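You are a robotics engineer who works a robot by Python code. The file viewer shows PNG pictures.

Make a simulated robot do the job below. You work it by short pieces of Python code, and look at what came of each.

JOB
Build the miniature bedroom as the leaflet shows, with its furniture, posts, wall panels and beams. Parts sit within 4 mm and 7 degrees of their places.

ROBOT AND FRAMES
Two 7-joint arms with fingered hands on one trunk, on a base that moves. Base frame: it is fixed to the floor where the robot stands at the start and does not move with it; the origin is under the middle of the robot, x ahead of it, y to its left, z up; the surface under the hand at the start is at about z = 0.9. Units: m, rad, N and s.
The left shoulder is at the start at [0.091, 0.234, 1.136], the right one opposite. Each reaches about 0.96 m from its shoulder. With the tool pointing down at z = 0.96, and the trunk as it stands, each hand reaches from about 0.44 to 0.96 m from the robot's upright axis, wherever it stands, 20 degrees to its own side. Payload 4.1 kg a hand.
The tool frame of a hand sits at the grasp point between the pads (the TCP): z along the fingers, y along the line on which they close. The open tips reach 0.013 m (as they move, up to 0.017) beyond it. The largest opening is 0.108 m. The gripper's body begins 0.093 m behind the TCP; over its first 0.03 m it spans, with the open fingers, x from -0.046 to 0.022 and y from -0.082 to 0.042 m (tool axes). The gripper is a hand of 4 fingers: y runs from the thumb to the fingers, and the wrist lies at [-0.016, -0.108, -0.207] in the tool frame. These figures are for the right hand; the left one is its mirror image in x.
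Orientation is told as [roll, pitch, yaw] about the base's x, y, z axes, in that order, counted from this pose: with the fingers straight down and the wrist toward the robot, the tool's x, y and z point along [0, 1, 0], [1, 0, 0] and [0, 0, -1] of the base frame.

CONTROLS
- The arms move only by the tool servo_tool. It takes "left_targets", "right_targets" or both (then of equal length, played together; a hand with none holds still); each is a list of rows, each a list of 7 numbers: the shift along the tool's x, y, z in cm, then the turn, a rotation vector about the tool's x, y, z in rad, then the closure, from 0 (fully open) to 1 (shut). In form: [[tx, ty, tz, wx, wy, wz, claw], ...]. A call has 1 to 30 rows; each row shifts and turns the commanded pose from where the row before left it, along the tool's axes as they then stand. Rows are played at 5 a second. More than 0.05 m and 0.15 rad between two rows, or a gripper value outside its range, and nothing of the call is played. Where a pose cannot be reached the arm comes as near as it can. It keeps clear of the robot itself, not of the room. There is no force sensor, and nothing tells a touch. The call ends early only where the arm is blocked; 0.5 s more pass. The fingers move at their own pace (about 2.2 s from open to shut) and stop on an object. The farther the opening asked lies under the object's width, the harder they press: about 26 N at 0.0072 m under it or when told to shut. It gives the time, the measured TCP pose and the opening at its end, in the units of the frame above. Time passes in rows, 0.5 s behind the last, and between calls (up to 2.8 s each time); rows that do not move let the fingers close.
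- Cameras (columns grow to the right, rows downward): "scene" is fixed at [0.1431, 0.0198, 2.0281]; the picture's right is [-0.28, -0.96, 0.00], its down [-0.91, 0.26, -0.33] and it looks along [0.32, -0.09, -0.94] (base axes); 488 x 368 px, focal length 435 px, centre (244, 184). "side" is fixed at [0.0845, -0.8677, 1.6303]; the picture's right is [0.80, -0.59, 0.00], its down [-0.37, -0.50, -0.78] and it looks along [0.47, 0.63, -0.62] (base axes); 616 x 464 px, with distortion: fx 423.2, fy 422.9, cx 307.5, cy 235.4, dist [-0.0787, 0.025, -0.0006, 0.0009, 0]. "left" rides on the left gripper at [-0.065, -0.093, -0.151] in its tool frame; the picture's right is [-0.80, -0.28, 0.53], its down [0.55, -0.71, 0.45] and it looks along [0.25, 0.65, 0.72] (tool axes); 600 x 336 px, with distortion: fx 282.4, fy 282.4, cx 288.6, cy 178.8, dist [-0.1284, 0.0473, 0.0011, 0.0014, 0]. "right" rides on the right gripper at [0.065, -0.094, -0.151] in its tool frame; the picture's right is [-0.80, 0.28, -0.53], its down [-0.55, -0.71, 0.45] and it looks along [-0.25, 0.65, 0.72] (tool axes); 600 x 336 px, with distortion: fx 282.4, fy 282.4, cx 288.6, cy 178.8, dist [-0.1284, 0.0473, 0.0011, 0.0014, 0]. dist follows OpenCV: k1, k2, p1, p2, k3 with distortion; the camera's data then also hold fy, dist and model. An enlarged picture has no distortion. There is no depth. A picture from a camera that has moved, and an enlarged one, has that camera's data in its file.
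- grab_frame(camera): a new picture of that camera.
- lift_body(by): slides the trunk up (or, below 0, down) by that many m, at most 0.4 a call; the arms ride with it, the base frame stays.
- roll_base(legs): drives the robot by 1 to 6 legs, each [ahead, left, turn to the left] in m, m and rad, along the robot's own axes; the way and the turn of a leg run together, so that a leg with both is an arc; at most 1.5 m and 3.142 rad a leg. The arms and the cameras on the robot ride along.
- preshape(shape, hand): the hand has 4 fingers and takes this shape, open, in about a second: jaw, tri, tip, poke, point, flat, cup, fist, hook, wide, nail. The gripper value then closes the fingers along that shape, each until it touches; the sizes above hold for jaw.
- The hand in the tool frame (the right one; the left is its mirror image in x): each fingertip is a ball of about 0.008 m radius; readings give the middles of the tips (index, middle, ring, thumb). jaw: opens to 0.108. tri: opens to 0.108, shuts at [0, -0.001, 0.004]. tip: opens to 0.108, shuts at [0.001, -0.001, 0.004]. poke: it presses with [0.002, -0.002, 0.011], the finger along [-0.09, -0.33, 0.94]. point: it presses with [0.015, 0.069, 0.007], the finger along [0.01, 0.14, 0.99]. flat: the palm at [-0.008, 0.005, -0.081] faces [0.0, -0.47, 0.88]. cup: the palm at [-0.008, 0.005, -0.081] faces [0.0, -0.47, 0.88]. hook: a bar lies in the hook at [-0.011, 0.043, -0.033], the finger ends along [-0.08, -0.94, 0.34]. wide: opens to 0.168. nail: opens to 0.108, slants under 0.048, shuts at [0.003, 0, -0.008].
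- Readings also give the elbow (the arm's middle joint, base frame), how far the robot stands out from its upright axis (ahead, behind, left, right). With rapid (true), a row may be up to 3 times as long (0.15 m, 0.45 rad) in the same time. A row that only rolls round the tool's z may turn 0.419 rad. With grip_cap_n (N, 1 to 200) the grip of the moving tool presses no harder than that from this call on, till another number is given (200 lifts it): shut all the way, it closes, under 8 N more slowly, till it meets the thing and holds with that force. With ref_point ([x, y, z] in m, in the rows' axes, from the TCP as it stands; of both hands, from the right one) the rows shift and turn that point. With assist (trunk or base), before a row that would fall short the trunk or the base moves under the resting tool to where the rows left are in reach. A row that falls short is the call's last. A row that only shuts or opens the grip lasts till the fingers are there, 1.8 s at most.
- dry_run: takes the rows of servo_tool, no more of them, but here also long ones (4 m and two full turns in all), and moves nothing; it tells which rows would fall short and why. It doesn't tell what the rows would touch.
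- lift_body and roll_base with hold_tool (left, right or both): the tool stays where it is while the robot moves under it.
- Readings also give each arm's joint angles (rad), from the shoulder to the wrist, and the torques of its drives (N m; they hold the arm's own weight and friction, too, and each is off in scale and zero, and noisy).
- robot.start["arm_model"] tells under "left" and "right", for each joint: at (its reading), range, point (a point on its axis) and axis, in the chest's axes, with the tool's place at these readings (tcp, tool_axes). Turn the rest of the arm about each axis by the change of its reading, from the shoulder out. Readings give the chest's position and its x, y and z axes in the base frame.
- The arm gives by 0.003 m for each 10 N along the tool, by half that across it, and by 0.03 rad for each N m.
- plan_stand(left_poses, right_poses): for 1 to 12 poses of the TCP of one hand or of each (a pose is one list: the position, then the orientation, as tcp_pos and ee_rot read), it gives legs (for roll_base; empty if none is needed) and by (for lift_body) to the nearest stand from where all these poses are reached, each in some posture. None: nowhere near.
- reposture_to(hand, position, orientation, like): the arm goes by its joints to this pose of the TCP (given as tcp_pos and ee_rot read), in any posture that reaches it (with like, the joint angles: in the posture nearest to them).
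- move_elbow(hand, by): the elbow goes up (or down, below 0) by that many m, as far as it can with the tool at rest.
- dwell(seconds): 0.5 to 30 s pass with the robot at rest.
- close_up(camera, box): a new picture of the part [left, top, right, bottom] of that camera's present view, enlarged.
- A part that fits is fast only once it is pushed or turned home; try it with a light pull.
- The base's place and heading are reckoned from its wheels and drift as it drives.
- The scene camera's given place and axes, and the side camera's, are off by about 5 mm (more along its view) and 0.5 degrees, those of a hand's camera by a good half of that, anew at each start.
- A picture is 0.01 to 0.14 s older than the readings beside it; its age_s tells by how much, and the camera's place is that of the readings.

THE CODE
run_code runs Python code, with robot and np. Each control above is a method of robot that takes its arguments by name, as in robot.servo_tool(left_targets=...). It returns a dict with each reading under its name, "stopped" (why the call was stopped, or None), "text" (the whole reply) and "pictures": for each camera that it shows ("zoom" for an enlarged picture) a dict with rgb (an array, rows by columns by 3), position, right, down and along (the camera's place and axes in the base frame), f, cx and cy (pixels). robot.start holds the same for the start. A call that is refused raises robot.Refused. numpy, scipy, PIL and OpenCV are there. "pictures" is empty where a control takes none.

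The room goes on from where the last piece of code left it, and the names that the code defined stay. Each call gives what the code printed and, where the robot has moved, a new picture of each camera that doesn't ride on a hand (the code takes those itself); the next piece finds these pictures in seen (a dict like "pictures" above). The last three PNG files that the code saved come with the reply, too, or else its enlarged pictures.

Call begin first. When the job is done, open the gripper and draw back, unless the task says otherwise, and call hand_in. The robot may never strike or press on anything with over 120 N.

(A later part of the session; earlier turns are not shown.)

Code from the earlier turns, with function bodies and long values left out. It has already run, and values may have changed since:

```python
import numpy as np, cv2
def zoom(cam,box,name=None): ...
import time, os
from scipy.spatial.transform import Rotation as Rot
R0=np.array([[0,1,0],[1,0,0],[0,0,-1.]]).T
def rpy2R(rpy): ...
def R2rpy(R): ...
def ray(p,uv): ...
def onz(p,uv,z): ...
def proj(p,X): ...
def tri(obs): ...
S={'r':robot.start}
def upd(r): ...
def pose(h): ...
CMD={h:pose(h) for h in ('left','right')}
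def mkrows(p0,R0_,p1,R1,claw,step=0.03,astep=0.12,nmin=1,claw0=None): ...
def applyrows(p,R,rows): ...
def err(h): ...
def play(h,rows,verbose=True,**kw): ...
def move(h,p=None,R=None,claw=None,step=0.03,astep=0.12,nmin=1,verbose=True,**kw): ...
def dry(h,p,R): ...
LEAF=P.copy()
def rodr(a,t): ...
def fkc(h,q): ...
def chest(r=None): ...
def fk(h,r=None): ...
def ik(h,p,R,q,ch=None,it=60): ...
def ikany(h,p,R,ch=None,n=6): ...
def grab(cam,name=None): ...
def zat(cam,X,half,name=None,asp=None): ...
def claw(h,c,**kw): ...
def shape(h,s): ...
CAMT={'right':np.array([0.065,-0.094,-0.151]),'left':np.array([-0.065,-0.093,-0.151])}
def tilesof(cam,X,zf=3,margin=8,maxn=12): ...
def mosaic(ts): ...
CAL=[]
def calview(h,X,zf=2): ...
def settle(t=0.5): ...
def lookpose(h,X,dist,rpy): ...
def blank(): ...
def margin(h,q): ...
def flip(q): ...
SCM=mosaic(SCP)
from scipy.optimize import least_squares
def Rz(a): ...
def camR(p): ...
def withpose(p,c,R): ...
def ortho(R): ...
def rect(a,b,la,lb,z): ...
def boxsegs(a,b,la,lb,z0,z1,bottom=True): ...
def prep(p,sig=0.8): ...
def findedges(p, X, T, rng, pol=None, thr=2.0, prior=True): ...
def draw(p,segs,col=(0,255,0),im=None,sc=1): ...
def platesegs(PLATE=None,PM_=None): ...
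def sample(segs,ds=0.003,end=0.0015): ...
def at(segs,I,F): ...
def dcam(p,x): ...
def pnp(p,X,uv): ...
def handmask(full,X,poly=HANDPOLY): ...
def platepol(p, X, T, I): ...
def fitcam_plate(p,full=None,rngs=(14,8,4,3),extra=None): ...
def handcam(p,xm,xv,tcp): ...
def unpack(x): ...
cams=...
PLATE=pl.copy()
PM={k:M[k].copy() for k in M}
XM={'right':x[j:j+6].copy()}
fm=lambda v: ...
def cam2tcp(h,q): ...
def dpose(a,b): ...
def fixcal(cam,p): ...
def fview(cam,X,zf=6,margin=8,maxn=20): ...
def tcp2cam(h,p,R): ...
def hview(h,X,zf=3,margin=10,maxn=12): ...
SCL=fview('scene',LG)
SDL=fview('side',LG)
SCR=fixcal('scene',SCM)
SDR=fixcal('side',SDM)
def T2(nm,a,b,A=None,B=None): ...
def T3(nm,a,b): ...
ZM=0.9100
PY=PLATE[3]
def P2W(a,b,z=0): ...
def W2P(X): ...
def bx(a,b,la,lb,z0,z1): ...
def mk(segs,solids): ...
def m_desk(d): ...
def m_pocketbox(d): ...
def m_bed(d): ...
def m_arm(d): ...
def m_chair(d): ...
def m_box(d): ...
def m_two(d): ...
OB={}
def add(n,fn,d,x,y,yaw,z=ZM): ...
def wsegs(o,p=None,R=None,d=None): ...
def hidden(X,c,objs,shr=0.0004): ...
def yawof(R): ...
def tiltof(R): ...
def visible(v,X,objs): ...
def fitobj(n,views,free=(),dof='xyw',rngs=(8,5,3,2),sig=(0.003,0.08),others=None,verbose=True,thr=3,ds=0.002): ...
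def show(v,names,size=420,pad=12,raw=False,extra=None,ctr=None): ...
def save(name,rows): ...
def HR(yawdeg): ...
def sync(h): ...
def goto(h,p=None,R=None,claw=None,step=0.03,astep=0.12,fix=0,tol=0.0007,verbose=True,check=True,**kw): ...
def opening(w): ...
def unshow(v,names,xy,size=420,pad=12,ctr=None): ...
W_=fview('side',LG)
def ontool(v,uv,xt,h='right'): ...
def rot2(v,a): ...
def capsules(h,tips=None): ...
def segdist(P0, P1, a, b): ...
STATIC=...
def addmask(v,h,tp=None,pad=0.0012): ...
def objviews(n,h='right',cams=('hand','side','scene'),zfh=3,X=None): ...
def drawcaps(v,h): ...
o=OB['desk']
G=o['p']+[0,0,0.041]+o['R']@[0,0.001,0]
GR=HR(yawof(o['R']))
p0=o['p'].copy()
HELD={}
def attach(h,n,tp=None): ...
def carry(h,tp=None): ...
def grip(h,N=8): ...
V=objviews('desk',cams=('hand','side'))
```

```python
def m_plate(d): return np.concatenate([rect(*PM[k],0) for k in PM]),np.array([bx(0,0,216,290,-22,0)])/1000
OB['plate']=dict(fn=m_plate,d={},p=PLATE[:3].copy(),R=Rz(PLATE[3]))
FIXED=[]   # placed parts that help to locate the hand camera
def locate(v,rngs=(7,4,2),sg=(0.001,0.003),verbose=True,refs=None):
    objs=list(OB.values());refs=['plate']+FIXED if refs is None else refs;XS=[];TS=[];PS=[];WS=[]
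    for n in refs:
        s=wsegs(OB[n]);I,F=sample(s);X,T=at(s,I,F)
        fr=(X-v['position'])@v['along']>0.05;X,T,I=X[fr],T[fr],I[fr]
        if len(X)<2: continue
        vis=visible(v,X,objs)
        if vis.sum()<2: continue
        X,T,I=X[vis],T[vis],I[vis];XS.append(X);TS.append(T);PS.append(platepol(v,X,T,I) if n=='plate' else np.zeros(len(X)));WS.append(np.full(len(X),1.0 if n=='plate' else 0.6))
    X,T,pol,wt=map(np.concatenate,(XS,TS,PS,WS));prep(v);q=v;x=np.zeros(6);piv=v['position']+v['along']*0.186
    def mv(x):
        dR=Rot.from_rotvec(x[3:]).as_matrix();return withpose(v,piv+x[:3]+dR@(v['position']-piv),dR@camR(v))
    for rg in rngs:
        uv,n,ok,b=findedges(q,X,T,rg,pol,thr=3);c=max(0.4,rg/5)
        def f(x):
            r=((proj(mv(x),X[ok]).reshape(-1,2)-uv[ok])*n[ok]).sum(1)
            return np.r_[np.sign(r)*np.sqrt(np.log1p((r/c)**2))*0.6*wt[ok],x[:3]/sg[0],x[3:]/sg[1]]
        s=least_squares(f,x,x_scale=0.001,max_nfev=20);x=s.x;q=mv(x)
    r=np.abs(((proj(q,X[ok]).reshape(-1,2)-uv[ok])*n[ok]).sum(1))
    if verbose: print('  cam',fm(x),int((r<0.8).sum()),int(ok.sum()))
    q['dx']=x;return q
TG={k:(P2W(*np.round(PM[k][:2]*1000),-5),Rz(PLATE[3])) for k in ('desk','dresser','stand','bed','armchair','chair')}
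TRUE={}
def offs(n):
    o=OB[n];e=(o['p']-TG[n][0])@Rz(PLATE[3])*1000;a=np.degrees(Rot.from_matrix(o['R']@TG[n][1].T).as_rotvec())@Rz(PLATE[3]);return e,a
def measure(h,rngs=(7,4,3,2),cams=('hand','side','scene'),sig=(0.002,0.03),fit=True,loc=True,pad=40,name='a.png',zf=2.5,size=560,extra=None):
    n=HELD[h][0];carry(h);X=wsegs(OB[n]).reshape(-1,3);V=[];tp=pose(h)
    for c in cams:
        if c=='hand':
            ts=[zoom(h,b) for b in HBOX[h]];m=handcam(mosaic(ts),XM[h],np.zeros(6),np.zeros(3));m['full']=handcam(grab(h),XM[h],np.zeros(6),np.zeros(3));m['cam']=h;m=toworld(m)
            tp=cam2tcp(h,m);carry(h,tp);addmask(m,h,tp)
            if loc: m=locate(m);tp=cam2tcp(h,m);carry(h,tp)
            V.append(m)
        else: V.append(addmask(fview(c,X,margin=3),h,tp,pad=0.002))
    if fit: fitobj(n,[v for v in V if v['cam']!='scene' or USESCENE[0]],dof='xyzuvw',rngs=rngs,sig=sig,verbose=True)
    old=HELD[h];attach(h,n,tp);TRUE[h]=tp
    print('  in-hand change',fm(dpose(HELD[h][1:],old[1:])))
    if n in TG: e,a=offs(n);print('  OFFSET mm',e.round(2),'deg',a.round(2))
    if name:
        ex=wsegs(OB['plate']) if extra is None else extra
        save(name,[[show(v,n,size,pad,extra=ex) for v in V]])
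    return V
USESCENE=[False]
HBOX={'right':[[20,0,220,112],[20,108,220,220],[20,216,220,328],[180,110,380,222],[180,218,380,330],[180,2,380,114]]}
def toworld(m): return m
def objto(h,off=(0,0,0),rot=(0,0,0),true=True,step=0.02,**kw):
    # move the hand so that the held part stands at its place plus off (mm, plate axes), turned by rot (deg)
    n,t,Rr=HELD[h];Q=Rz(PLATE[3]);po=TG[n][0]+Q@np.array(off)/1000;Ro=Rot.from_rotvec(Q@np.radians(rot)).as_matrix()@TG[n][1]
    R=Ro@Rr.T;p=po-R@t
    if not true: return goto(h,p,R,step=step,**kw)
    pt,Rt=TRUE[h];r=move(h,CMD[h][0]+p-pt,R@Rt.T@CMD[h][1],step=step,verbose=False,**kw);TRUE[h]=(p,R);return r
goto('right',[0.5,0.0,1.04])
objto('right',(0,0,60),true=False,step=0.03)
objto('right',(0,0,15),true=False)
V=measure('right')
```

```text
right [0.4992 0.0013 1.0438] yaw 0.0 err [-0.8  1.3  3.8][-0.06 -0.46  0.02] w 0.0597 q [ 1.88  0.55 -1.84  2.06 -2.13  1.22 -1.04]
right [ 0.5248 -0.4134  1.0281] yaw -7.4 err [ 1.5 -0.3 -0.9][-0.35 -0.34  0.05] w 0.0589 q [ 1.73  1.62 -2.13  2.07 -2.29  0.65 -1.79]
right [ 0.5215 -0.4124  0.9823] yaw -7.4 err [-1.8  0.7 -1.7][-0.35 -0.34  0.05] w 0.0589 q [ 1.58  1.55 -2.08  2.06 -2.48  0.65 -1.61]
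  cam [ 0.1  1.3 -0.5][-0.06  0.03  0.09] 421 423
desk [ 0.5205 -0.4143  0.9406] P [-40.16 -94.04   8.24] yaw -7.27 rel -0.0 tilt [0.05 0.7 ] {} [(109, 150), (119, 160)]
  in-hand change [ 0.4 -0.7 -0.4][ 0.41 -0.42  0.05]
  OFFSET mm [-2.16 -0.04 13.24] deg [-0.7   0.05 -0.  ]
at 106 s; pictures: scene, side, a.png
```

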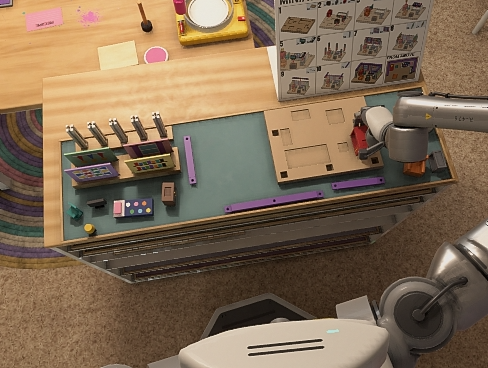

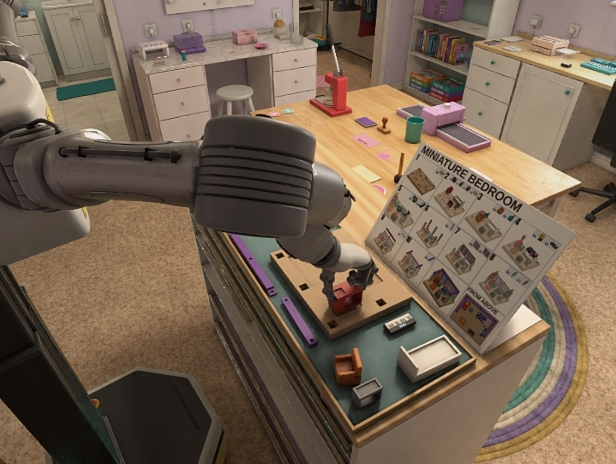

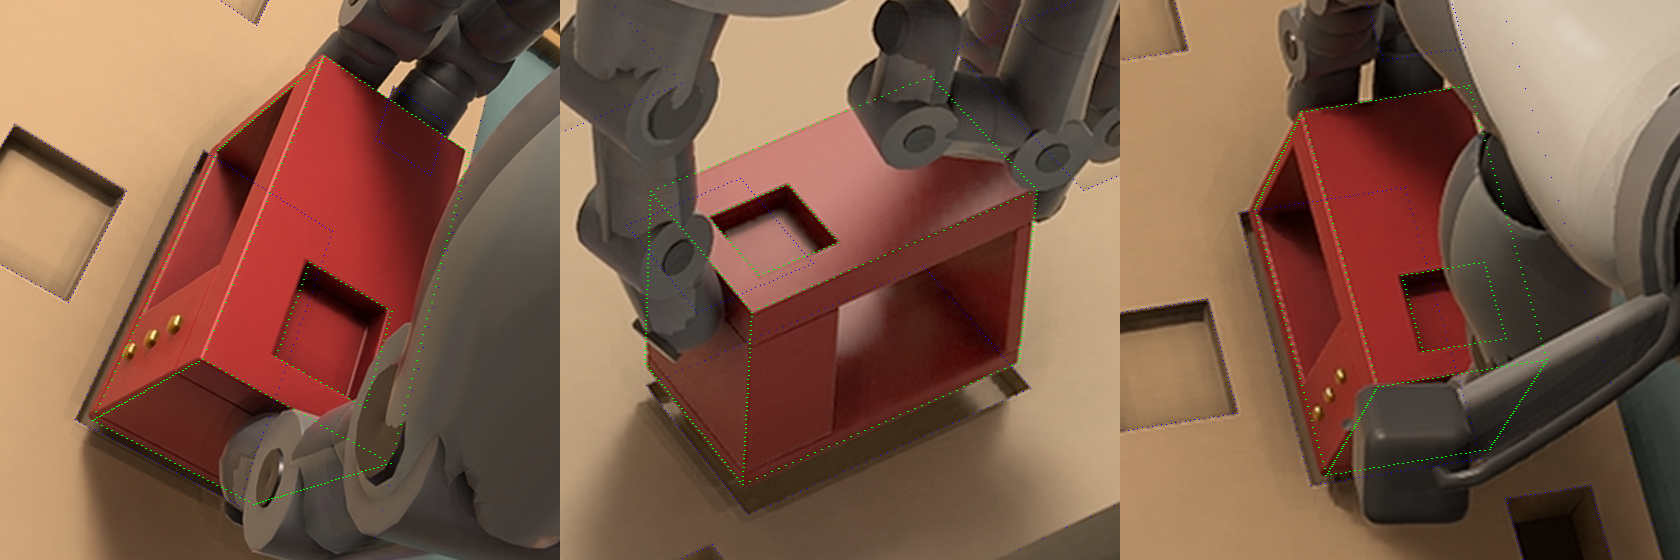

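```python
OB['desk']['d'].update(la=63.9,lb=35.9,h=47.3)
settle(1.5);V=measure('right',name=None)
for i in range(3):
    objto('right',(0,0,8));V=measure('right',name=None if i<2 else 'a.png')
```

```text
cam [ 0.1  1.2 -0.5][-0.06  0.02  0.08] 417 419
desk [ 0.5205 -0.4146  0.9405] P [-40.12 -94.29   8.18] yaw -7.83 rel -0.56 tilt [-0.1   1.03] {} [(111, 158), (85, 156)]
  in-hand change [-0.1  0.2  0.4][-0.13 -0.31  0.51]
  OFFSET mm [-2.12 -0.29 13.18] deg [-1.03 -0.11 -0.56]
  cam [0.1 0.1 0.1][ 0.05  0.08 -0.05] 413 415
desk [ 0.5227 -0.4151  0.9364] P [-37.91 -94.53   4.09] yaw -7.3 rel -0.03 tilt [0.33 0.03] {} [(105, 161), (84, 147)]
  in-hand change [ 0.1 -0.  -0.1][-0.   -0.05 -0.03]
  OFFSET mm [ 0.09 -0.53  9.09] deg [-0.03  0.33 -0.03]
  cam [ 0.   0.8 -0.2][-0.09  0.07  0.03] 403 418
desk [ 0.524  -0.4144  0.9346] P [-36.68 -93.72   2.3 ] yaw -7.12 rel 0.15 tilt [-0.21 -0.24] {} [(105, 165), (88, 143)]
  in-hand change [-0.   0.   0.2][-0.02 -0.1  -0.16]
  OFFSET mm [1.32 0.28 7.3 ] deg [ 0.24 -0.21  0.15]
  cam [ 0.2  0.6 -0.5][-0.02 -0.02  0.06] 408 416
desk [ 0.5231 -0.4139  0.9361] P [-37.58 -93.3    3.79] yaw -7.38 rel -0.11 tilt [-0.27  0.02] {} [(99, 166), (87, 146)]
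  in-hand change [ 0.3  0.  -0. ][-0.16  0.25  0.28]
  OFFSET mm [0.42 0.7  8.79] deg [-0.02 -0.27 -0.11]
at 109 s; pictures: scene, side, a.png
```

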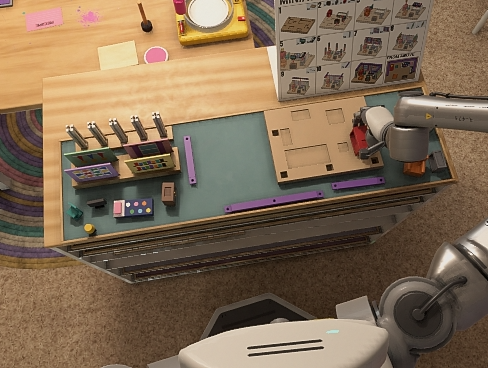

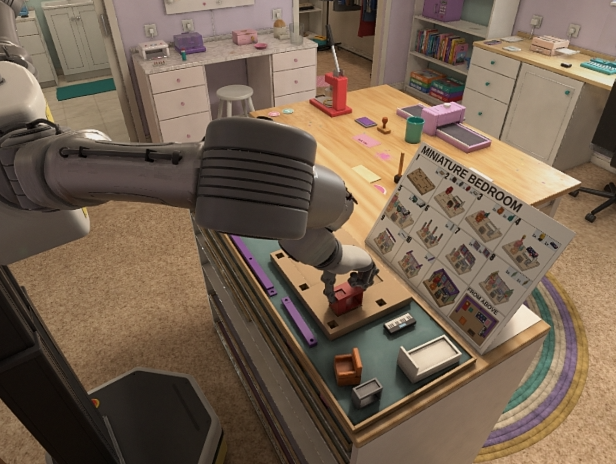

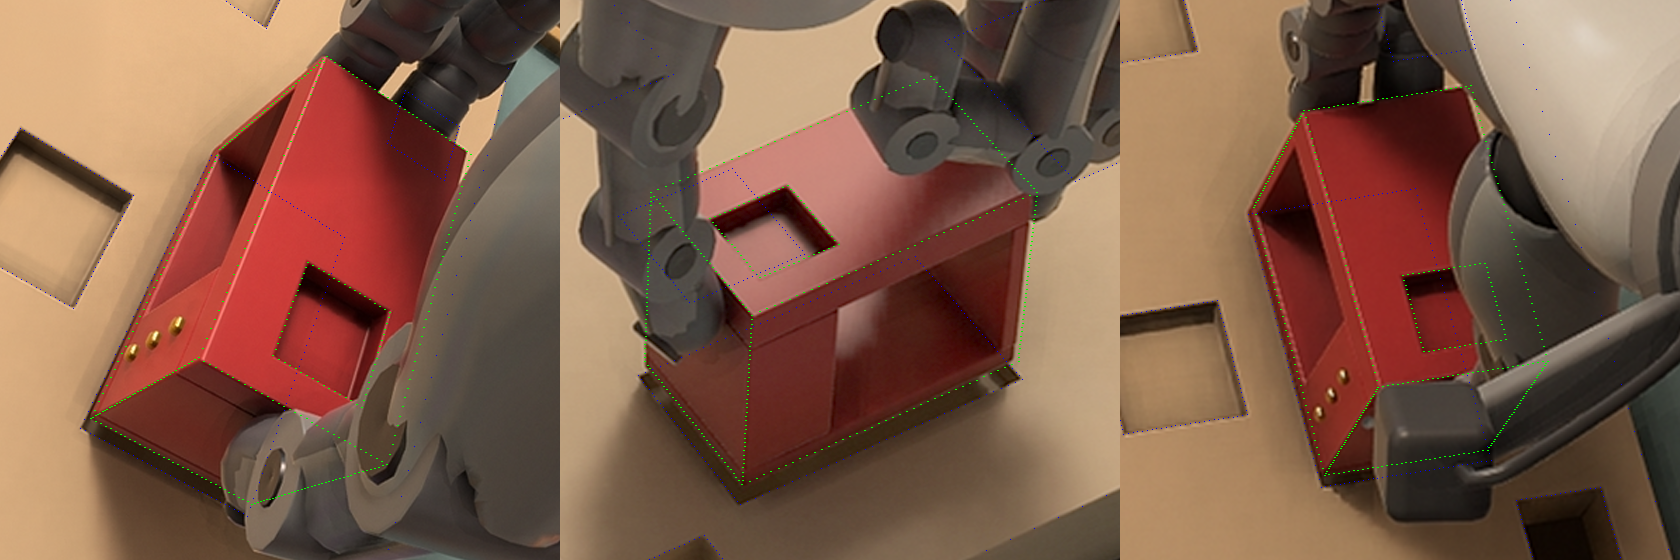

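```python
OB['desk']['d'].update(la=63.7,lb=35.7,h=47.2)
t0=time.time()
objto('right',(0,0,3),step=0.002);V=measure('right')
print(time.time()-t0)
```

```text
cam [-0.7  0.5 -0.3][-0.11  0.06  0.03] 401 414
desk [ 0.5225 -0.4142  0.9295] P [-38.15 -93.71  -2.81] yaw -6.63 rel 0.64 tilt [-0.09 -0.37] {} [(117, 124), (92, 96)]
  in-hand change [0.4 0.4 0.2][-0.35  0.34 -0.79]
  OFFSET mm [-0.15  0.29  2.19] deg [ 0.36 -0.09  0.64]
19.366576671600342
at 111 s; pictures: scene, side, a.png
```

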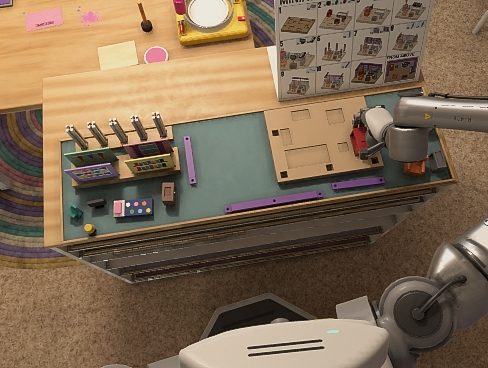

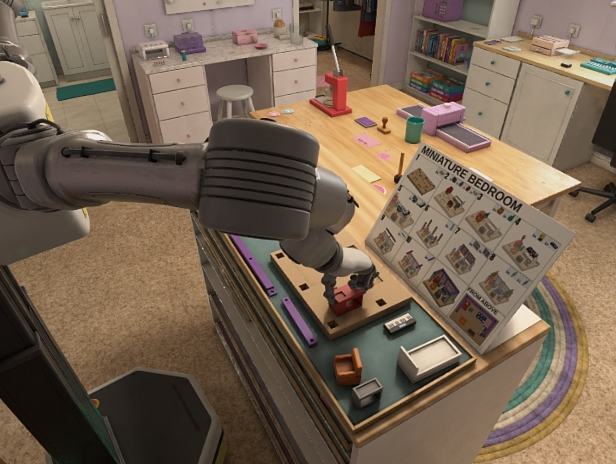

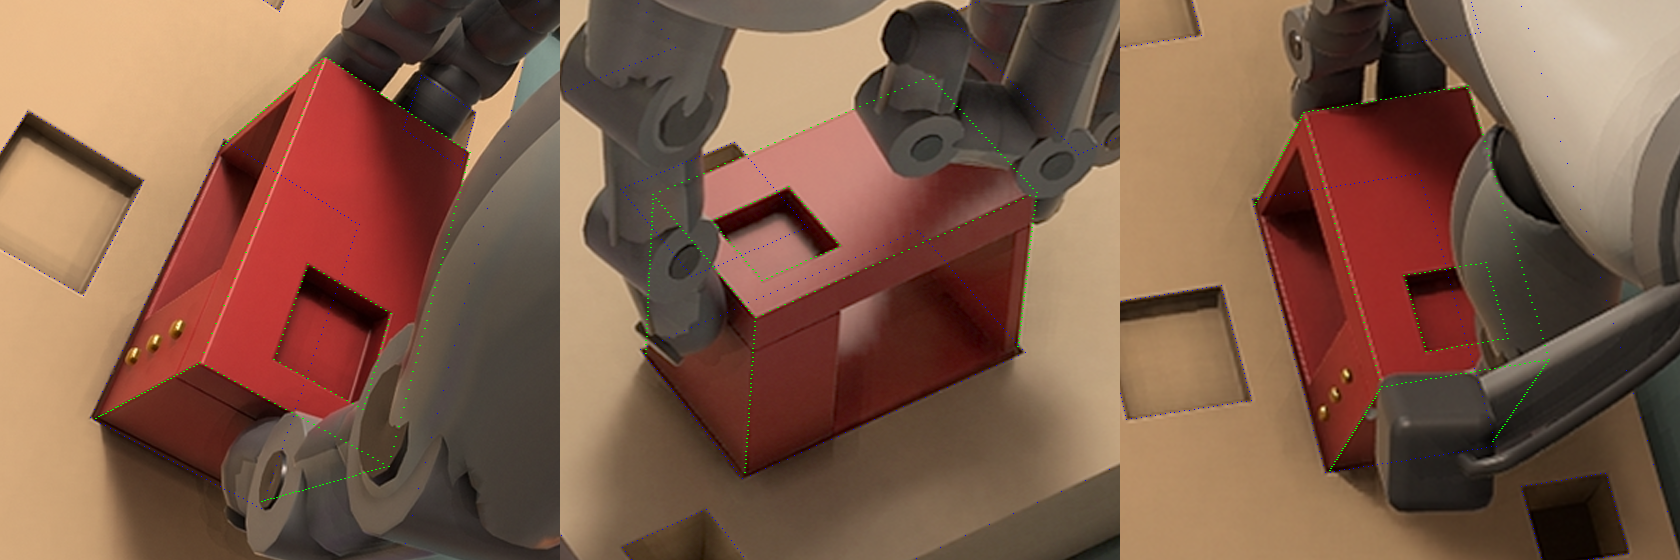

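```python
def rel(h,d,step=0.01,**kw):
    return move(h,CMD[h][0]+Rz(PLATE[3])@np.array(d,float)/1000,step=step,verbose=False,**kw)
def release(h,w,up=40):
    claw(h,opening(w));settle(0.8);print('open',S['r'][h+'_gripper_width']);HELD.pop(h,None)
    if up: rel(h,(0,0,up),step=0.01)
def check(n,h='right',cams=('side','scene'),dof='xyzuvw',name='a.png',free=(),rngs=(6,4,2)):
    V=objviews(n,h,cams);fitobj(n,V,free,dof=dof,rngs=rngs,sig=(0.002,0.03))
    if n in TG: e,a=offs(n);print('  OFFSET mm',e.round(2),'deg',a.round(2))
    if name: save(name,[[show(v,n,500,30) for v in V]])
    return V
rel('right',(0,0,-3),step=0.0015)
release('right',78,60)
goto('right',[0.5,-0.2,1.08],HR(-50))
V=check('desk')
```

```text
open 0.0776
right [ 0.5026 -0.1973  1.0789] yaw -50.0 err [ 2.6  2.7 -1.1][-0.34 -0.13 -0.02] w 0.0776 q [ 1.77  0.95 -1.79  2.14 -1.91  1.59 -0.7 ]
desk [ 0.5223 -0.4142  0.9292] P [-38.36 -93.75  -3.12] yaw -6.64 rel 0.63 tilt [0.14 0.07] {} [(180, 191), (192, 195)]
  OFFSET mm [-0.36  0.25  1.88] deg [-0.07  0.14  0.63]
at 118 s; pictures: scene, side, a.png
```

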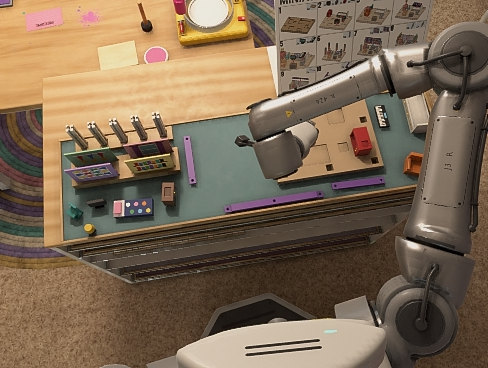

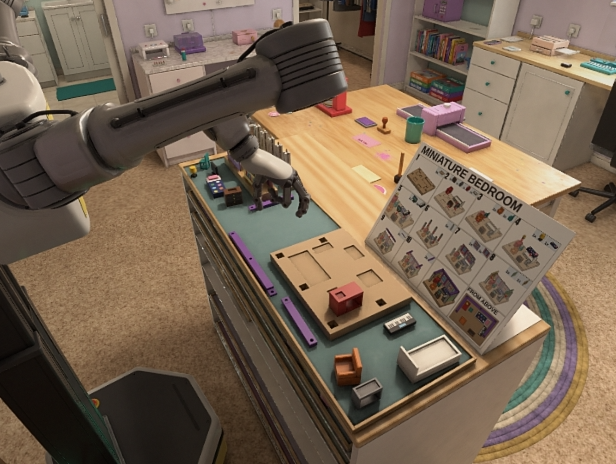

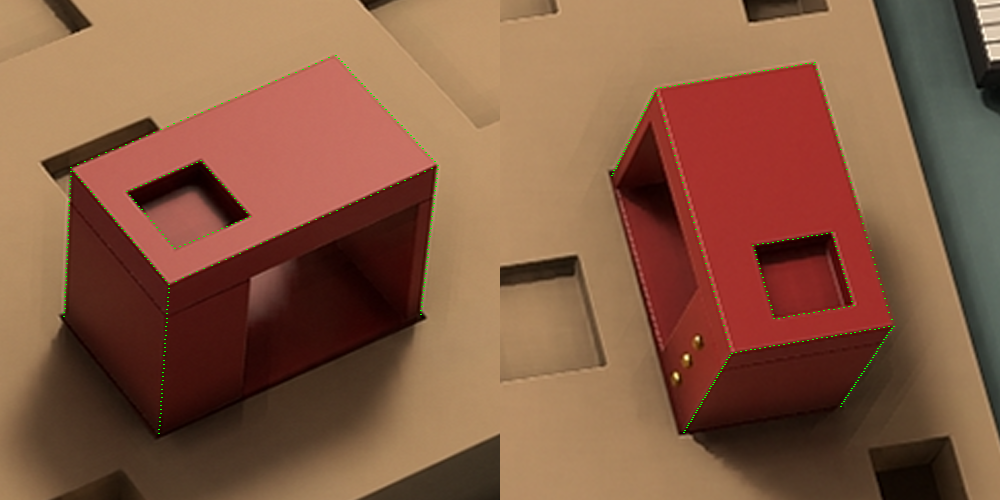

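```python
FIXED.append('desk')
def profile(v,A,B,zs):
    out=[]
    for z in zs:
        X=np.array([A+(B-A)*t for t in np.linspace(0.2,0.8,20)])+[0,0,z/1000];uv=proj(v,X).astype(np.float32)
        out.append(cv2.remap(v['rgb'],uv[None,:,0],uv[None,:,1],cv2.INTER_LINEAR).mean())
    return np.array(out).round()
zs=np.arange(1,-8.1,-0.5);print(zs)
print(profile(SDR,P2W(-20.3,0),P2W(-20.3,100),zs));print(profile(SDR,P2W(-70,110.7),P2W(-25,110.7),zs))
for v,q in zip(CAL[1:3],cams[3:5]): print(profile(q,P2W(-20.3,0),P2W(-20.3,100),zs))
zs=np.arange(-18,-27,-0.5);print(zs);print(profile(SDR,P2W(-100,-145),P2W(100,-145),zs));print(profile(cams[3],P2W(-108,-100),P2W(-108,100),zs))
add('bed',m_bed,dict(la=54,lb=116,h=22,H=48,t=4,pb=-2,pla=45,plb=102),0.5725,-0.6135,81)
add('armchair',m_arm,dict(la=44,lb=46,h=22,H=52,t=9,ha=32,ta=8),0.4235,-0.538,149)
V=[fview('side',np.r_[wsegs(OB['bed']),wsegs(OB['armchair']),wsegs(OB['stand'])]),fview('scene',np.r_[wsegs(OB['bed']),wsegs(OB['armchair'])])]
old=fixcal('scene',dict(SCM));hv=[cams[2+6],cams[2+7],cams[2+5]]
for q,v in zip(hv,(CAL[6],CAL[7],CAL[5])): q['mask']=None
fitobj('bed',[V[0]]+hv[:2],['la','lb','h','H','t','pb','pla','plb'],rngs=(8,5,3,2))
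fitobj('armchair',[V[0],SCR,hv[0]],['la','lb','h','H','t','ha','ta'],rngs=(6,4,3,2))
fitobj('stand',[V[0]],rngs=(4,2))
save('a.png',[[show(v,'bed',450) for v in (V[0],hv[0],hv[1])],[show(v,'armchair',450) for v in (V[0],SCR,hv[0])]])
```

```text
[ 1.   0.5  0.  -0.5 -1.  -1.5 -2.  -2.5 -3.  -3.5 -4.  -4.5 -5.  -5.5 -6.  -6.5 -7.  -7.5 -8. ]
[153. 131.  94.  60.  43.  42.  44.  45.  43.  42.  41.  41.  44.  47.  51.  54.  55.  54.  51.]
[165. 149.  99.  50.  34.  37.  38.  36.  34.  31.  27.  27.  40.  59.  74.  91. 114. 128. 130.]
[198. 174. 124.  76.  55.  53.  56.  56.  54.  52.  49.  49.  56.  67.  74.  74.  80. 104. 139.]
[161. 141. 118.  96.  76.  61.  53.  50.  48.  48.  49.  51.  54.  56.  60.  64.  67.  70.  71.]
[-18.  -18.5 -19.  -19.5 -20.  -20.5 -21.  -21.5 -22.  -22.5 -23.  -23.5 -24.  -24.5 -25.  -25.5 -26.  -26.5]
[32. 31. 30. 28. 27. 27. 25. 17.  9.  7.  9. 11. 12. 13. 15. 16. 17. 20.]
[42. 40. 38. 37. 37. 36. 32. 23. 16. 14. 17. 19. 19. 20. 21. 22. 22. 23.]
bed [ 0.5724 -0.6129  0.91  ] P [  36.47 -284.44  -22.31] yaw 79.45 rel 86.71 tilt [0. 0.] {'la': np.float64(53.7), 'lb': np.float64(115.8), 'h': np.float64(22.1), 'H': np.float64(50.1), 't': np.float64(4.8), 'pb': np.float64(0.2), 'pla': np.float64(45.6), 'plb': np.float64(105.7)} [(297, 370), (349, 365), (390, 395)]
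armchair [ 0.4234 -0.5371  0.91  ] P [-120.95 -228.1   -22.31] yaw 150.46 rel 157.73 tilt [0. 0.] {'la': np.float64(43.7), 'lb': np.float64(44.6), 'h': np.float64(23.0), 'H': np.float64(50.8), 't': np.float64(8.9), 'ha': np.float64(33.0), 'ta': np.float64(6.4)} [(191, 253), (165, 271), (209, 284)]
stand [ 0.4169 -0.5992  0.91  ] P [-119.48 -290.56  -22.31] yaw -9.33 rel -2.07 tilt [0. 0.] {} [(150, 193)]
at 118 s; pictures: a.png
```

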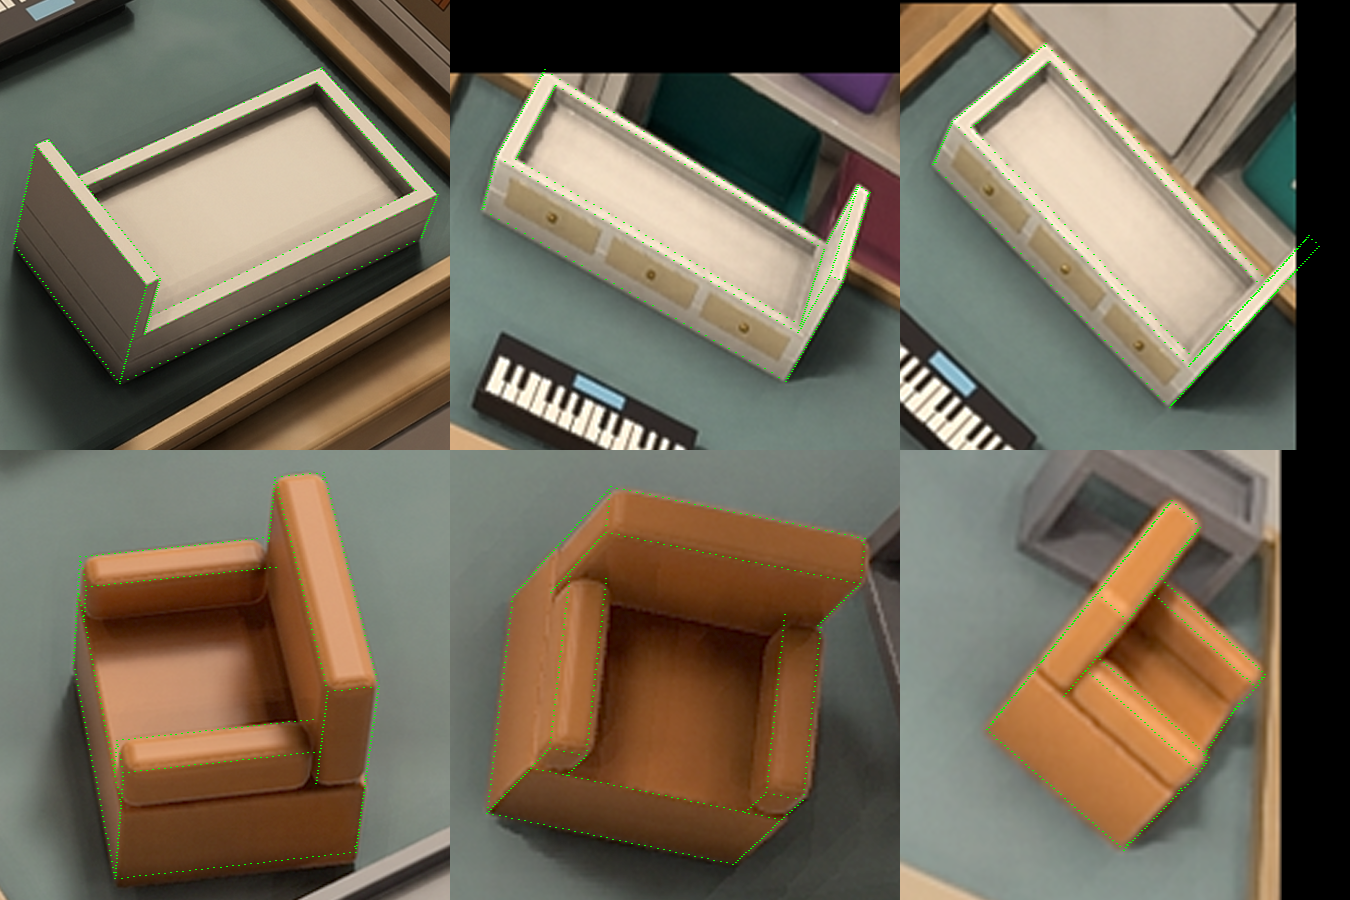

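```python
def m_post(d):
    w,H,g=d['w'],d['H'],d['g'];c=(w-g)/2;S_=[]
    for sa in (1,-1):
        for sb in (1,-1):
            S_.append(rect(sa*(w-c)/2,sb*(w-c)/2,c,c,H))
            for a,b in ((w/2,w/2),(w/2,g/2),(g/2,w/2)): S_.append(np.array([[[sa*a,sb*b,H],[sa*a,sb*b,d['z0'] if a!=b else 0]]]))
    S_.append(rect(0,0,w,w,0))
    return mk(S_,[bx(0,0,w,w,0,H),bx(0,0,5,5,H,H+10)])
for i in range(5):
    q=np.array([0.7195,0.1455])+Rz(PY)[:2,1]*0.054*(i-1);add('post%d'%i,m_post,dict(w=18,H=126,g=5.5,z0=16),q[0],q[1],np.degrees(PY))
for n,a,b in (('yellow',(0.6073,0.0834),(0.6216,0.1971)),('pink',(0.6514,0.0781),(0.6661,0.1915)),('purple',(0.6271,0.2323),(0.6412,0.3457)),('green',(0.6703,0.2259),(0.6843,0.3402))):
    c=(np.array(a)+b)/2;add(n,m_box,dict(la=4,lb=114.5,h=100),c[0]-0.0018,c[1],np.degrees(PY),0.9163)
c=np.array([0.5917,0.0708])+Rz(PY)[:2,:2]@[0.0345,0.145];add('rack',m_box,dict(la=69,lb=290,h=24.2),*c,np.degrees(PY))
c=np.array([0.691,0.070])+Rz(PY)[:2,:2]@[0.019,0.128];add('prack',m_box,dict(la=38,lb=256,h=15),*c,np.degrees(PY))
def circ(a,b,r,z,n=12):
    t=np.linspace(0,2*np.pi,n+1);c=np.c_[a+r*np.cos(t),b+r*np.sin(t),np.full(n+1,z)]*1.0;return np.stack([c[:-1],c[1:]],1)
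def m_short(d):
    w,L,h,r=d['w'],d['L'],d['h'],d['r']   # long axis x, lap end at -x
    top=rect(0,0,L,w,h);low=boxsegs(w/2,0,L-w,w,0,h)[4:]
    return mk([top,low,circ(62.5,0,r,h),circ(-62.5,0,r,h)],[bx(w/2,0,L-w,w,0,h),bx(0,0,L,w,h/2,h)])
def m_long(d):
    w,L,h,r=d['w'],d['L'],d['h'],d['r'];e=L/2-w/2;Lm=d['Lm']
    S_=[rect(0,0,w,Lm,h),rect(0,0,w,L,0),circ(0,0,r,h)]
    for s in (1,-1): S_+=[rect(0,s*(L+Lm)/4,w,(L-Lm)/2,h/2),circ(0,s*125,r,h/2)]
    return mk(S_,[bx(0,0,w,Lm,0,h),bx(0,0,w,L,0,h/2)])
add('beamA',m_short,dict(w=18,L=143,h=10,r=3.5),0.6205,0.041,-7.23)
add('beamB',m_short,dict(w=18,L=143,h=10,r=3.5),0.4232,-0.3765,-99.3)
add('long',m_long,dict(w=18,L=268,h=10,r=3.5,Lm=231),0.4404,-0.145,-7.0)
add('chair',m_chair,dict(l=26,h=26,H=53,t=4),0.558,0.3665,-138)
add('tv',m_two,dict(fa=16,fb=24,fh=5,oa=0,la=6,lb=44,z0=10,h=36.5),0.567,0.306,-5)
add('key',m_two,dict(fa=40,fb=16,fh=4,oa=0,la=68,lb=26,z0=4,h=11.5),0.591,-0.515,172)
def m_lamp(d):
    return mk([boxsegs(0,0,d['l'],d['l'],0,d['fh']),circ(0,0,d['r1'],d['h'],16),circ(0,0,d['r0'],d['z0'],16)],[bx(0,0,d['l'],d['l'],0,d['fh']),bx(0,0,15,15,d['z0'],d['h']),bx(0,0,19,8,d['z0'],d['h']-4),bx(0,0,8,19,d['z0'],d['h']-4)])
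add('lamp',m_lamp,dict(l=16,fh=7,r1=9,r0=11.5,z0=19,h=34.6),0.502,0.3355,22)
W0=dict(W_);W0['mask']=None
for i in range(5): fitobj('post%d'%i,[SCL,W0],['w','H','g'],dof='xywuv',rngs=(5,3,2,2),sig=(0.003,0.02))
for n in ('yellow','pink','purple','green'): fitobj(n,[SCL,SDL],['la','lb','h'],dof='xywuv',rngs=(4,3,2,2),sig=(0.003,0.02))
fitobj('beamA',[SCL,SDL],['w','L','h','r'],rngs=(4,3,2));fitobj('beamB',[SCR,SDR],['w','L','h','r'],rngs=(4,3,2));fitobj('long',[SCR,SDR],['w','L','h','r','Lm'],rngs=(4,3,2))
fitobj('chair',[SCL,SDL],['l','h','H','t'],rngs=(5,3,2));fitobj('tv',[SCL,SDL],['fa','fb','fh','oa','la','lb','z0','h'],rngs=(5,3,2));fitobj('lamp',[SCL,SDL],['l','fh','r1','r0','z0','h'],rngs=(5,3,2));fitobj('key',[V[0],hv[0],hv[1]],['la','lb','h','z0'],rngs=(6,4,3,2))
save('a.png',[[show(v,n,330) for n in ('post0','chair','tv','lamp','pink')] for v in (SCL,W0)]+[[show(SDL,'chair',330),show(SDL,'tv',330),show(V[0],'key',330),show(hv[0],'key',330),show(SDR,'beamB',330)]])
```

```text
post0 [0.7152 0.0926 0.91  ] P [ 88.83 433.37 -22.31] yaw -7.07 rel 0.2 tilt [-0.08 -0.04] {'w': np.float64(17.8), 'H': np.float64(123.3), 'g': np.float64(5.2)} [(309, 316), (276, 294)]
post1 [0.7192 0.1457 0.91  ] P [ 86.07 486.59 -22.31] yaw -5.27 rel 1.99 tilt [0.33 0.15] {'w': np.float64(18.9), 'H': np.float64(124.4), 'g': np.float64(3.3)} [(162, 259), (153, 203)]
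post2 [0.7289 0.1999 0.91  ] P [ 88.84 541.61 -22.31] yaw -11.66 rel -4.39 tilt [0.02 0.05] {'w': np.float64(19.5), 'H': np.float64(124.0), 'g': np.float64(4.3)} [(131, 229), (126, 223)]
post3 [0.7343 0.253  0.91  ] P [ 87.55 594.96 -22.31] yaw -7.76 rel -0.49 tilt [-0.06 -0.12] {'w': np.float64(18.0), 'H': np.float64(125.0), 'g': np.float64(5.3)} [(124, 174), (228, 239)]
post4 [0.7409 0.3067 0.91  ] P [ 87.29 649.05 -22.31] yaw -7.74 rel -0.48 tilt [-0.01  0.01] {'w': np.float64(18.1), 'H': np.float64(125.1), 'g': np.float64(5.4)} [(119, 170), (227, 238)]
yellow [0.6135 0.1406 0.9163] P [-18.12 468.2  -16.01] yaw -7.15 rel 0.11 tilt [-0.15 -0.01] {'la': np.float64(3.8), 'lb': np.float64(114.5), 'h': np.float64(100.3)} [(169, 179), (169, 177)]
pink [0.657  0.1351 0.9163] P [ 25.75 468.24 -16.01] yaw -7.25 rel 0.02 tilt [-0.1   0.03] {'la': np.float64(3.8), 'lb': np.float64(114.7), 'h': np.float64(100.2)} [(155, 173), (163, 172)]
purple [0.6323 0.2894 0.9163] P [-18.27 618.19 -16.01] yaw -7.14 rel 0.13 tilt [-0.09 -0.04] {'la': np.float64(3.8), 'lb': np.float64(114.4), 'h': np.float64(100.2)} [(179, 184), (174, 183)]
green [0.6762 0.2841 0.9163] P [ 26.   618.44 -16.01] yaw -7.11 rel 0.15 tilt [-0.29 -0.19] {'la': np.float64(3.7), 'lb': np.float64(114.4), 'h': np.float64(100.1)} [(177, 181), (159, 165)]
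beamA [0.6204 0.0409 0.91  ] P [  1.39 370.17 -22.31] yaw -7.22 rel 0.04 tilt [0. 0.] {'w': np.float64(17.5), 'L': np.float64(142.5), 'h': np.float64(10.2), 'r': np.float64(3.7)} [(156, 202), (189, 198)]
beamB [ 0.423  -0.3763  0.91  ] P [-141.73  -68.63  -22.31] yaw -99.39 rel -92.12 tilt [0. 0.] {'w': np.float64(17.8), 'L': np.float64(142.6), 'h': np.float64(10.5), 'r': np.float64(3.8)} [(188, 194), (164, 206)]
long [ 0.4401 -0.145   0.91  ] P [-153.99  162.97  -22.31] yaw -7.07 rel 0.2 tilt [0. 0.] {'w': np.float64(17.9), 'L': np.float64(267.4), 'h': np.float64(10.6), 'r': np.float64(3.7), 'Lm': np.float64(230.4)} [(277, 280), (185, 277)]
chair [0.559  0.3678 0.91  ] P [-100.93  686.68  -22.31] yaw -139.75 rel -132.48 tilt [0. 0.] {'l': np.float64(25.6), 'h': np.float64(27.2), 'H': np.float64(51.8), 't': np.float64(4.1)} [(141, 184), (122, 157)]
tv [0.5662 0.305  0.91  ] P [-85.76 625.23 -22.31] yaw -4.73 rel 2.53 tilt [0. 0.] {'fa': np.float64(14.3), 'fb': np.float64(24.6), 'fh': np.float64(2.0), 'oa': np.float64(-1.2), 'la': np.float64(7.2), 'lb': np.float64(43.4), 'z0': np.float64(9.1), 'h': np.float64(37.5)} [(121, 150), (116, 149)]
lamp [0.5022 0.3353 0.91  ] P [-153.09  647.22  -22.31] yaw 29.43 rel 36.69 tilt [0. 0.] {'l': np.float64(16.1), 'fh': np.float64(5.8), 'r1': np.float64(9.6), 'r0': np.float64(12.1), 'z0': np.float64(18.7), 'h': np.float64(34.5)} [(75, 85), (76, 111)]
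key [ 0.5912 -0.515   0.91  ] P [  42.75 -185.01  -22.31] yaw 171.18 rel 178.45 tilt [0. 0.] {'la': np.float64(67.1), 'lb': np.float64(26.4), 'h': np.float64(12.4), 'z0': np.float64(1.9)} [(138, 144), (115, 136), (127, 146)]
at 118 s; pictures: a.png
```

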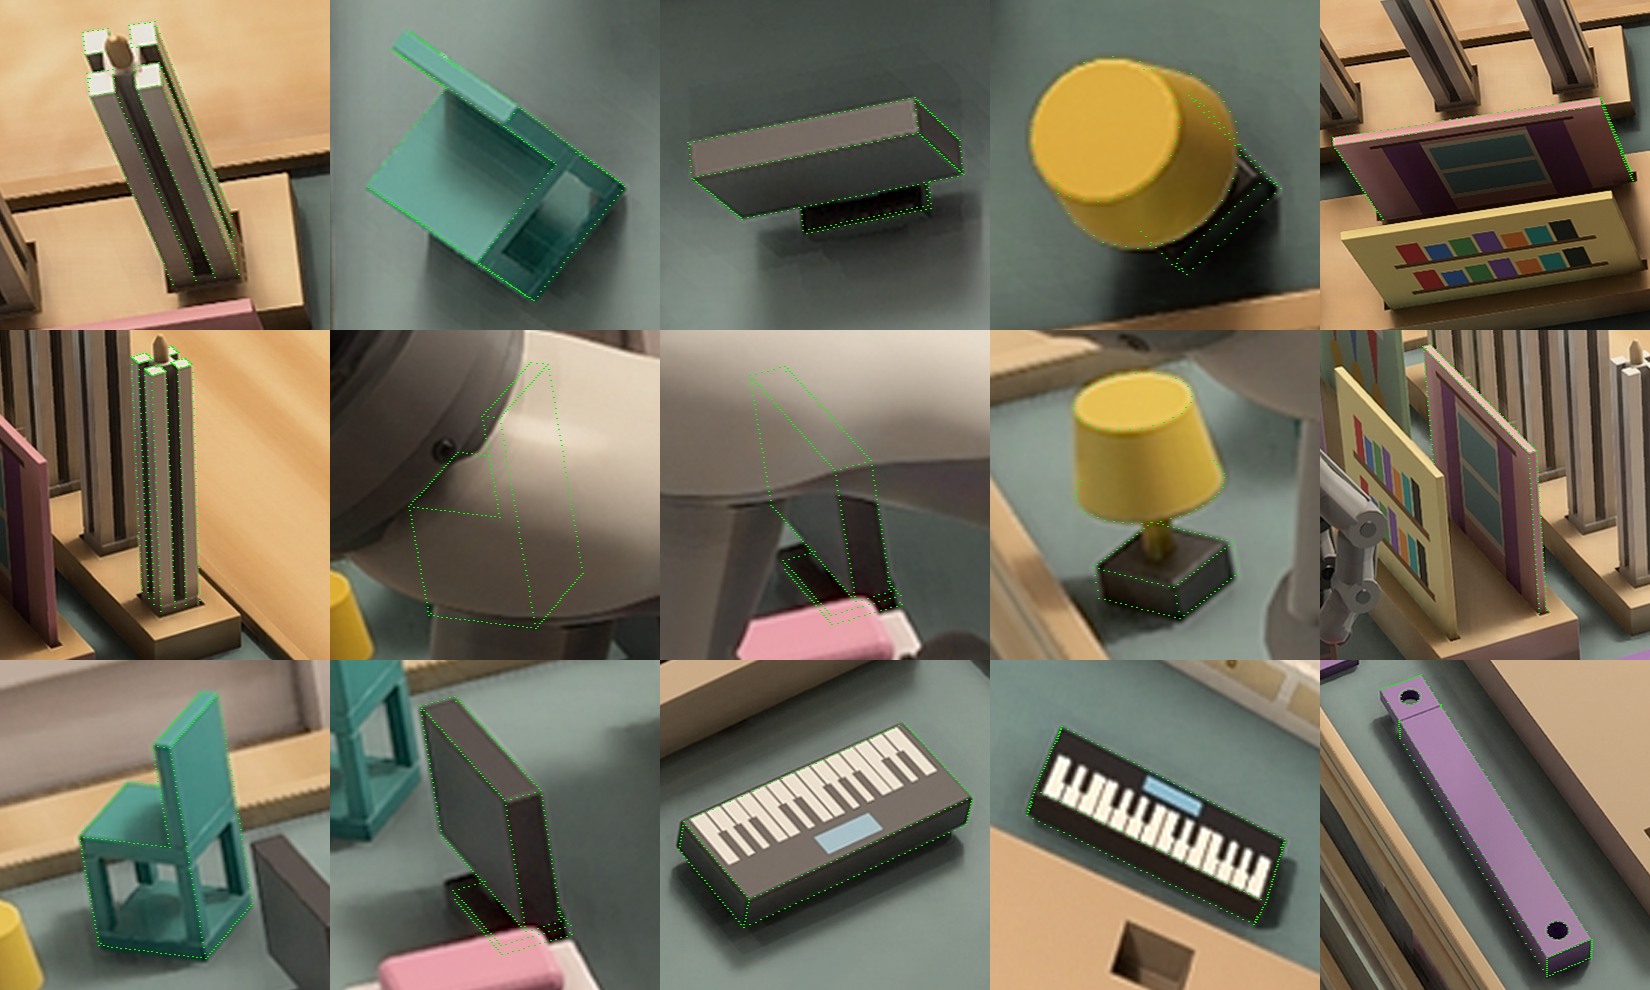

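```python
for i in range(5):
    o=OB['post%d'%i];o['d'].update(w=18,H=124.5,g=5.3);o['p']=P2W(88,433.3+54*i,-22.3);o['R']=Rz(PY)
OB['armchair']['d'].update(lb=45.5);OB['tv']['d'].update(fa=16,fb=24,fh=4,oa=0);OB['key']['d'].update(z0=3,fh=3);OB['lamp']['d'].update(fh=7)
ey=(LEAF[0]-LEAF[1]);ey/=np.linalg.norm(ey);ez=LEAF[0]-LEAF[3];ez-=ey*(ez@ey);ez/=np.linalg.norm(ez)
OB['leaflet']=dict(fn=m_box,d=dict(la=6,lb=420,h=305),p=(LEAF[2]+LEAF[3])/2,R=np.stack([np.cross(ey,ez),ey,ez],1))
def tipsat(shape_,w,h='right'):
    y=w/2+7.5;tx=np.interp(w,[0,20,53,108],[1,-1,-2.8,-6.8])
    T=np.array([[0.3 if shape_=='tip' else 9.3,y,4],[-9,-4,-51] if shape_=='tip' else [-9.3,y,4],[-27,y,0] if shape_=='jaw' else [-27,-7,-59],[tx,-y,3]])/1000
    return T*[1 if h=='right' else -1,1,1]
def boxdist(X,o):
    Xl=(X-o['p'])@o['R'];return np.min([np.linalg.norm(np.maximum(np.maximum(b[0]-Xl,Xl-b[1]),0),axis=1) for b in o['fn'](o['d'])[1]],0)
CN=['i1','i2','i3','m1','m2','m3','r1','r2','r3','t3','t2','t1','thenar','palm1','palm2','wrist','cam']
def clear(h,p,R,tips=None,lim=0.012,skip=()):
    C=capsules(h,tips)+[(CAMT[h],np.array([0.02*(1 if h=='right' else -1),-0.07,-0.15]),0.02)];out={}
    X=np.concatenate([p+(a+(b-a)*np.linspace(0,1,7)[:,None])@R.T for a,b,r in C]);rr=np.repeat([r for a,b,r in C],7)
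    for n,o in OB.items():
        if n in skip: continue
        d=boxdist(X,o)-rr;i=d.argmin()
        if d[i]<lim: out[n]=(round(d[i]*1000,1).item(),CN[i//7])
    d=X[:,2]-rr-ZM
    if d.min()<lim: out['mat']=(round(d.min()*1000,1).item(),CN[d.argmin()//7])
    return out
def gpose(n,loc,dyaw,at_=None):
    p,R=at_ or (OB[n]['p'],OB[n]['R']);return p+Rz(np.radians(yawof(R)))@np.array(loc)/1000,HR(yawof(R)+dyaw)
def plan(n,loc,dyaw,shape_,w,h='right'):
    p,R=gpose(n,loc,dyaw);print('pick ',p,round(yawof(R@R0.T),1),clear(h,p,R,tipsat(shape_,w,h)))
    if n in TG: p,R=gpose(n,loc,dyaw,TG[n]);print('place',p,round(yawof(R@R0.T),1),clear(h,p,R,tipsat(shape_,w,h),skip=[n]))
for k in ('dresser','stand','bed','armchair','chair','desk'): TG[k]=(P2W(*np.round(PM[k][:2]*1000),-3.5),Rz(PLATE[3]))
def hover(h,n,loc,dyaw,up=0.035,high=None,cams=('hand','side'),name='a.png',dof='xyw'):
    o=OB[n];p,R=gpose(n,loc,dyaw)
    if high is not None: goto(h,[p[0],p[1],high],R)
    goto(h,p+[0,0,up],R,step=0.02,fix=1)
    V=objviews(n,h,cams);p0=o['p'].copy();fitobj(n,V,dof=dof,rngs=(6,4,2));print('  moved',((o['p']-p0)*1000).round(1))
    if name: save(name,[[show(v,n,520,50) for v in V]])
    return V
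plan('dresser',(0,0,39),0,'tri',44)
claw('right',opening(44))
goto('right',[0.53,0.0,1.08],HR(-80))
V=hover('right','dresser',(0,0,39),0,high=1.06)
```

```text
pick  [0.5342 0.1173 0.949 ] -106.5 {'dresser': (5.2, 't3')}
place [ 0.6553 -0.2913  0.9678] -7.3 {}
right [ 0.5297 -0.0028  1.0815] yaw -80.3 err [-0.3 -2.8  1.5][-0.04 -0.12 -0.27] w 0.0445 q [ 1.84  0.37 -1.77  1.5  -1.46  1.73 -0.34]
right [0.533  0.1172 1.0584] yaw -106.7 err [-1.2 -0.1 -1.6][-0.23 -0.17 -0.19] w 0.0445 q [ 1.82  0.   -1.82  0.89 -1.16  1.84 -0.16]
right [0.534  0.1179 0.9844] yaw -106.6 err [-0.2  0.6  0.4][-0.05 -0.16 -0.07] w 0.0445 q [ 1.68 -0.07 -1.84  0.79 -1.27  1.79 -0.18]
dresser [0.5344 0.1181 0.91  ] P [-93.67 435.87 -22.31] yaw -106.24 rel -98.98 tilt [0. 0.] {} [(66, 93), (117, 145)]
  moved [0.2 0.9 0. ]
at 126 s; pictures: scene, side, a.png
```

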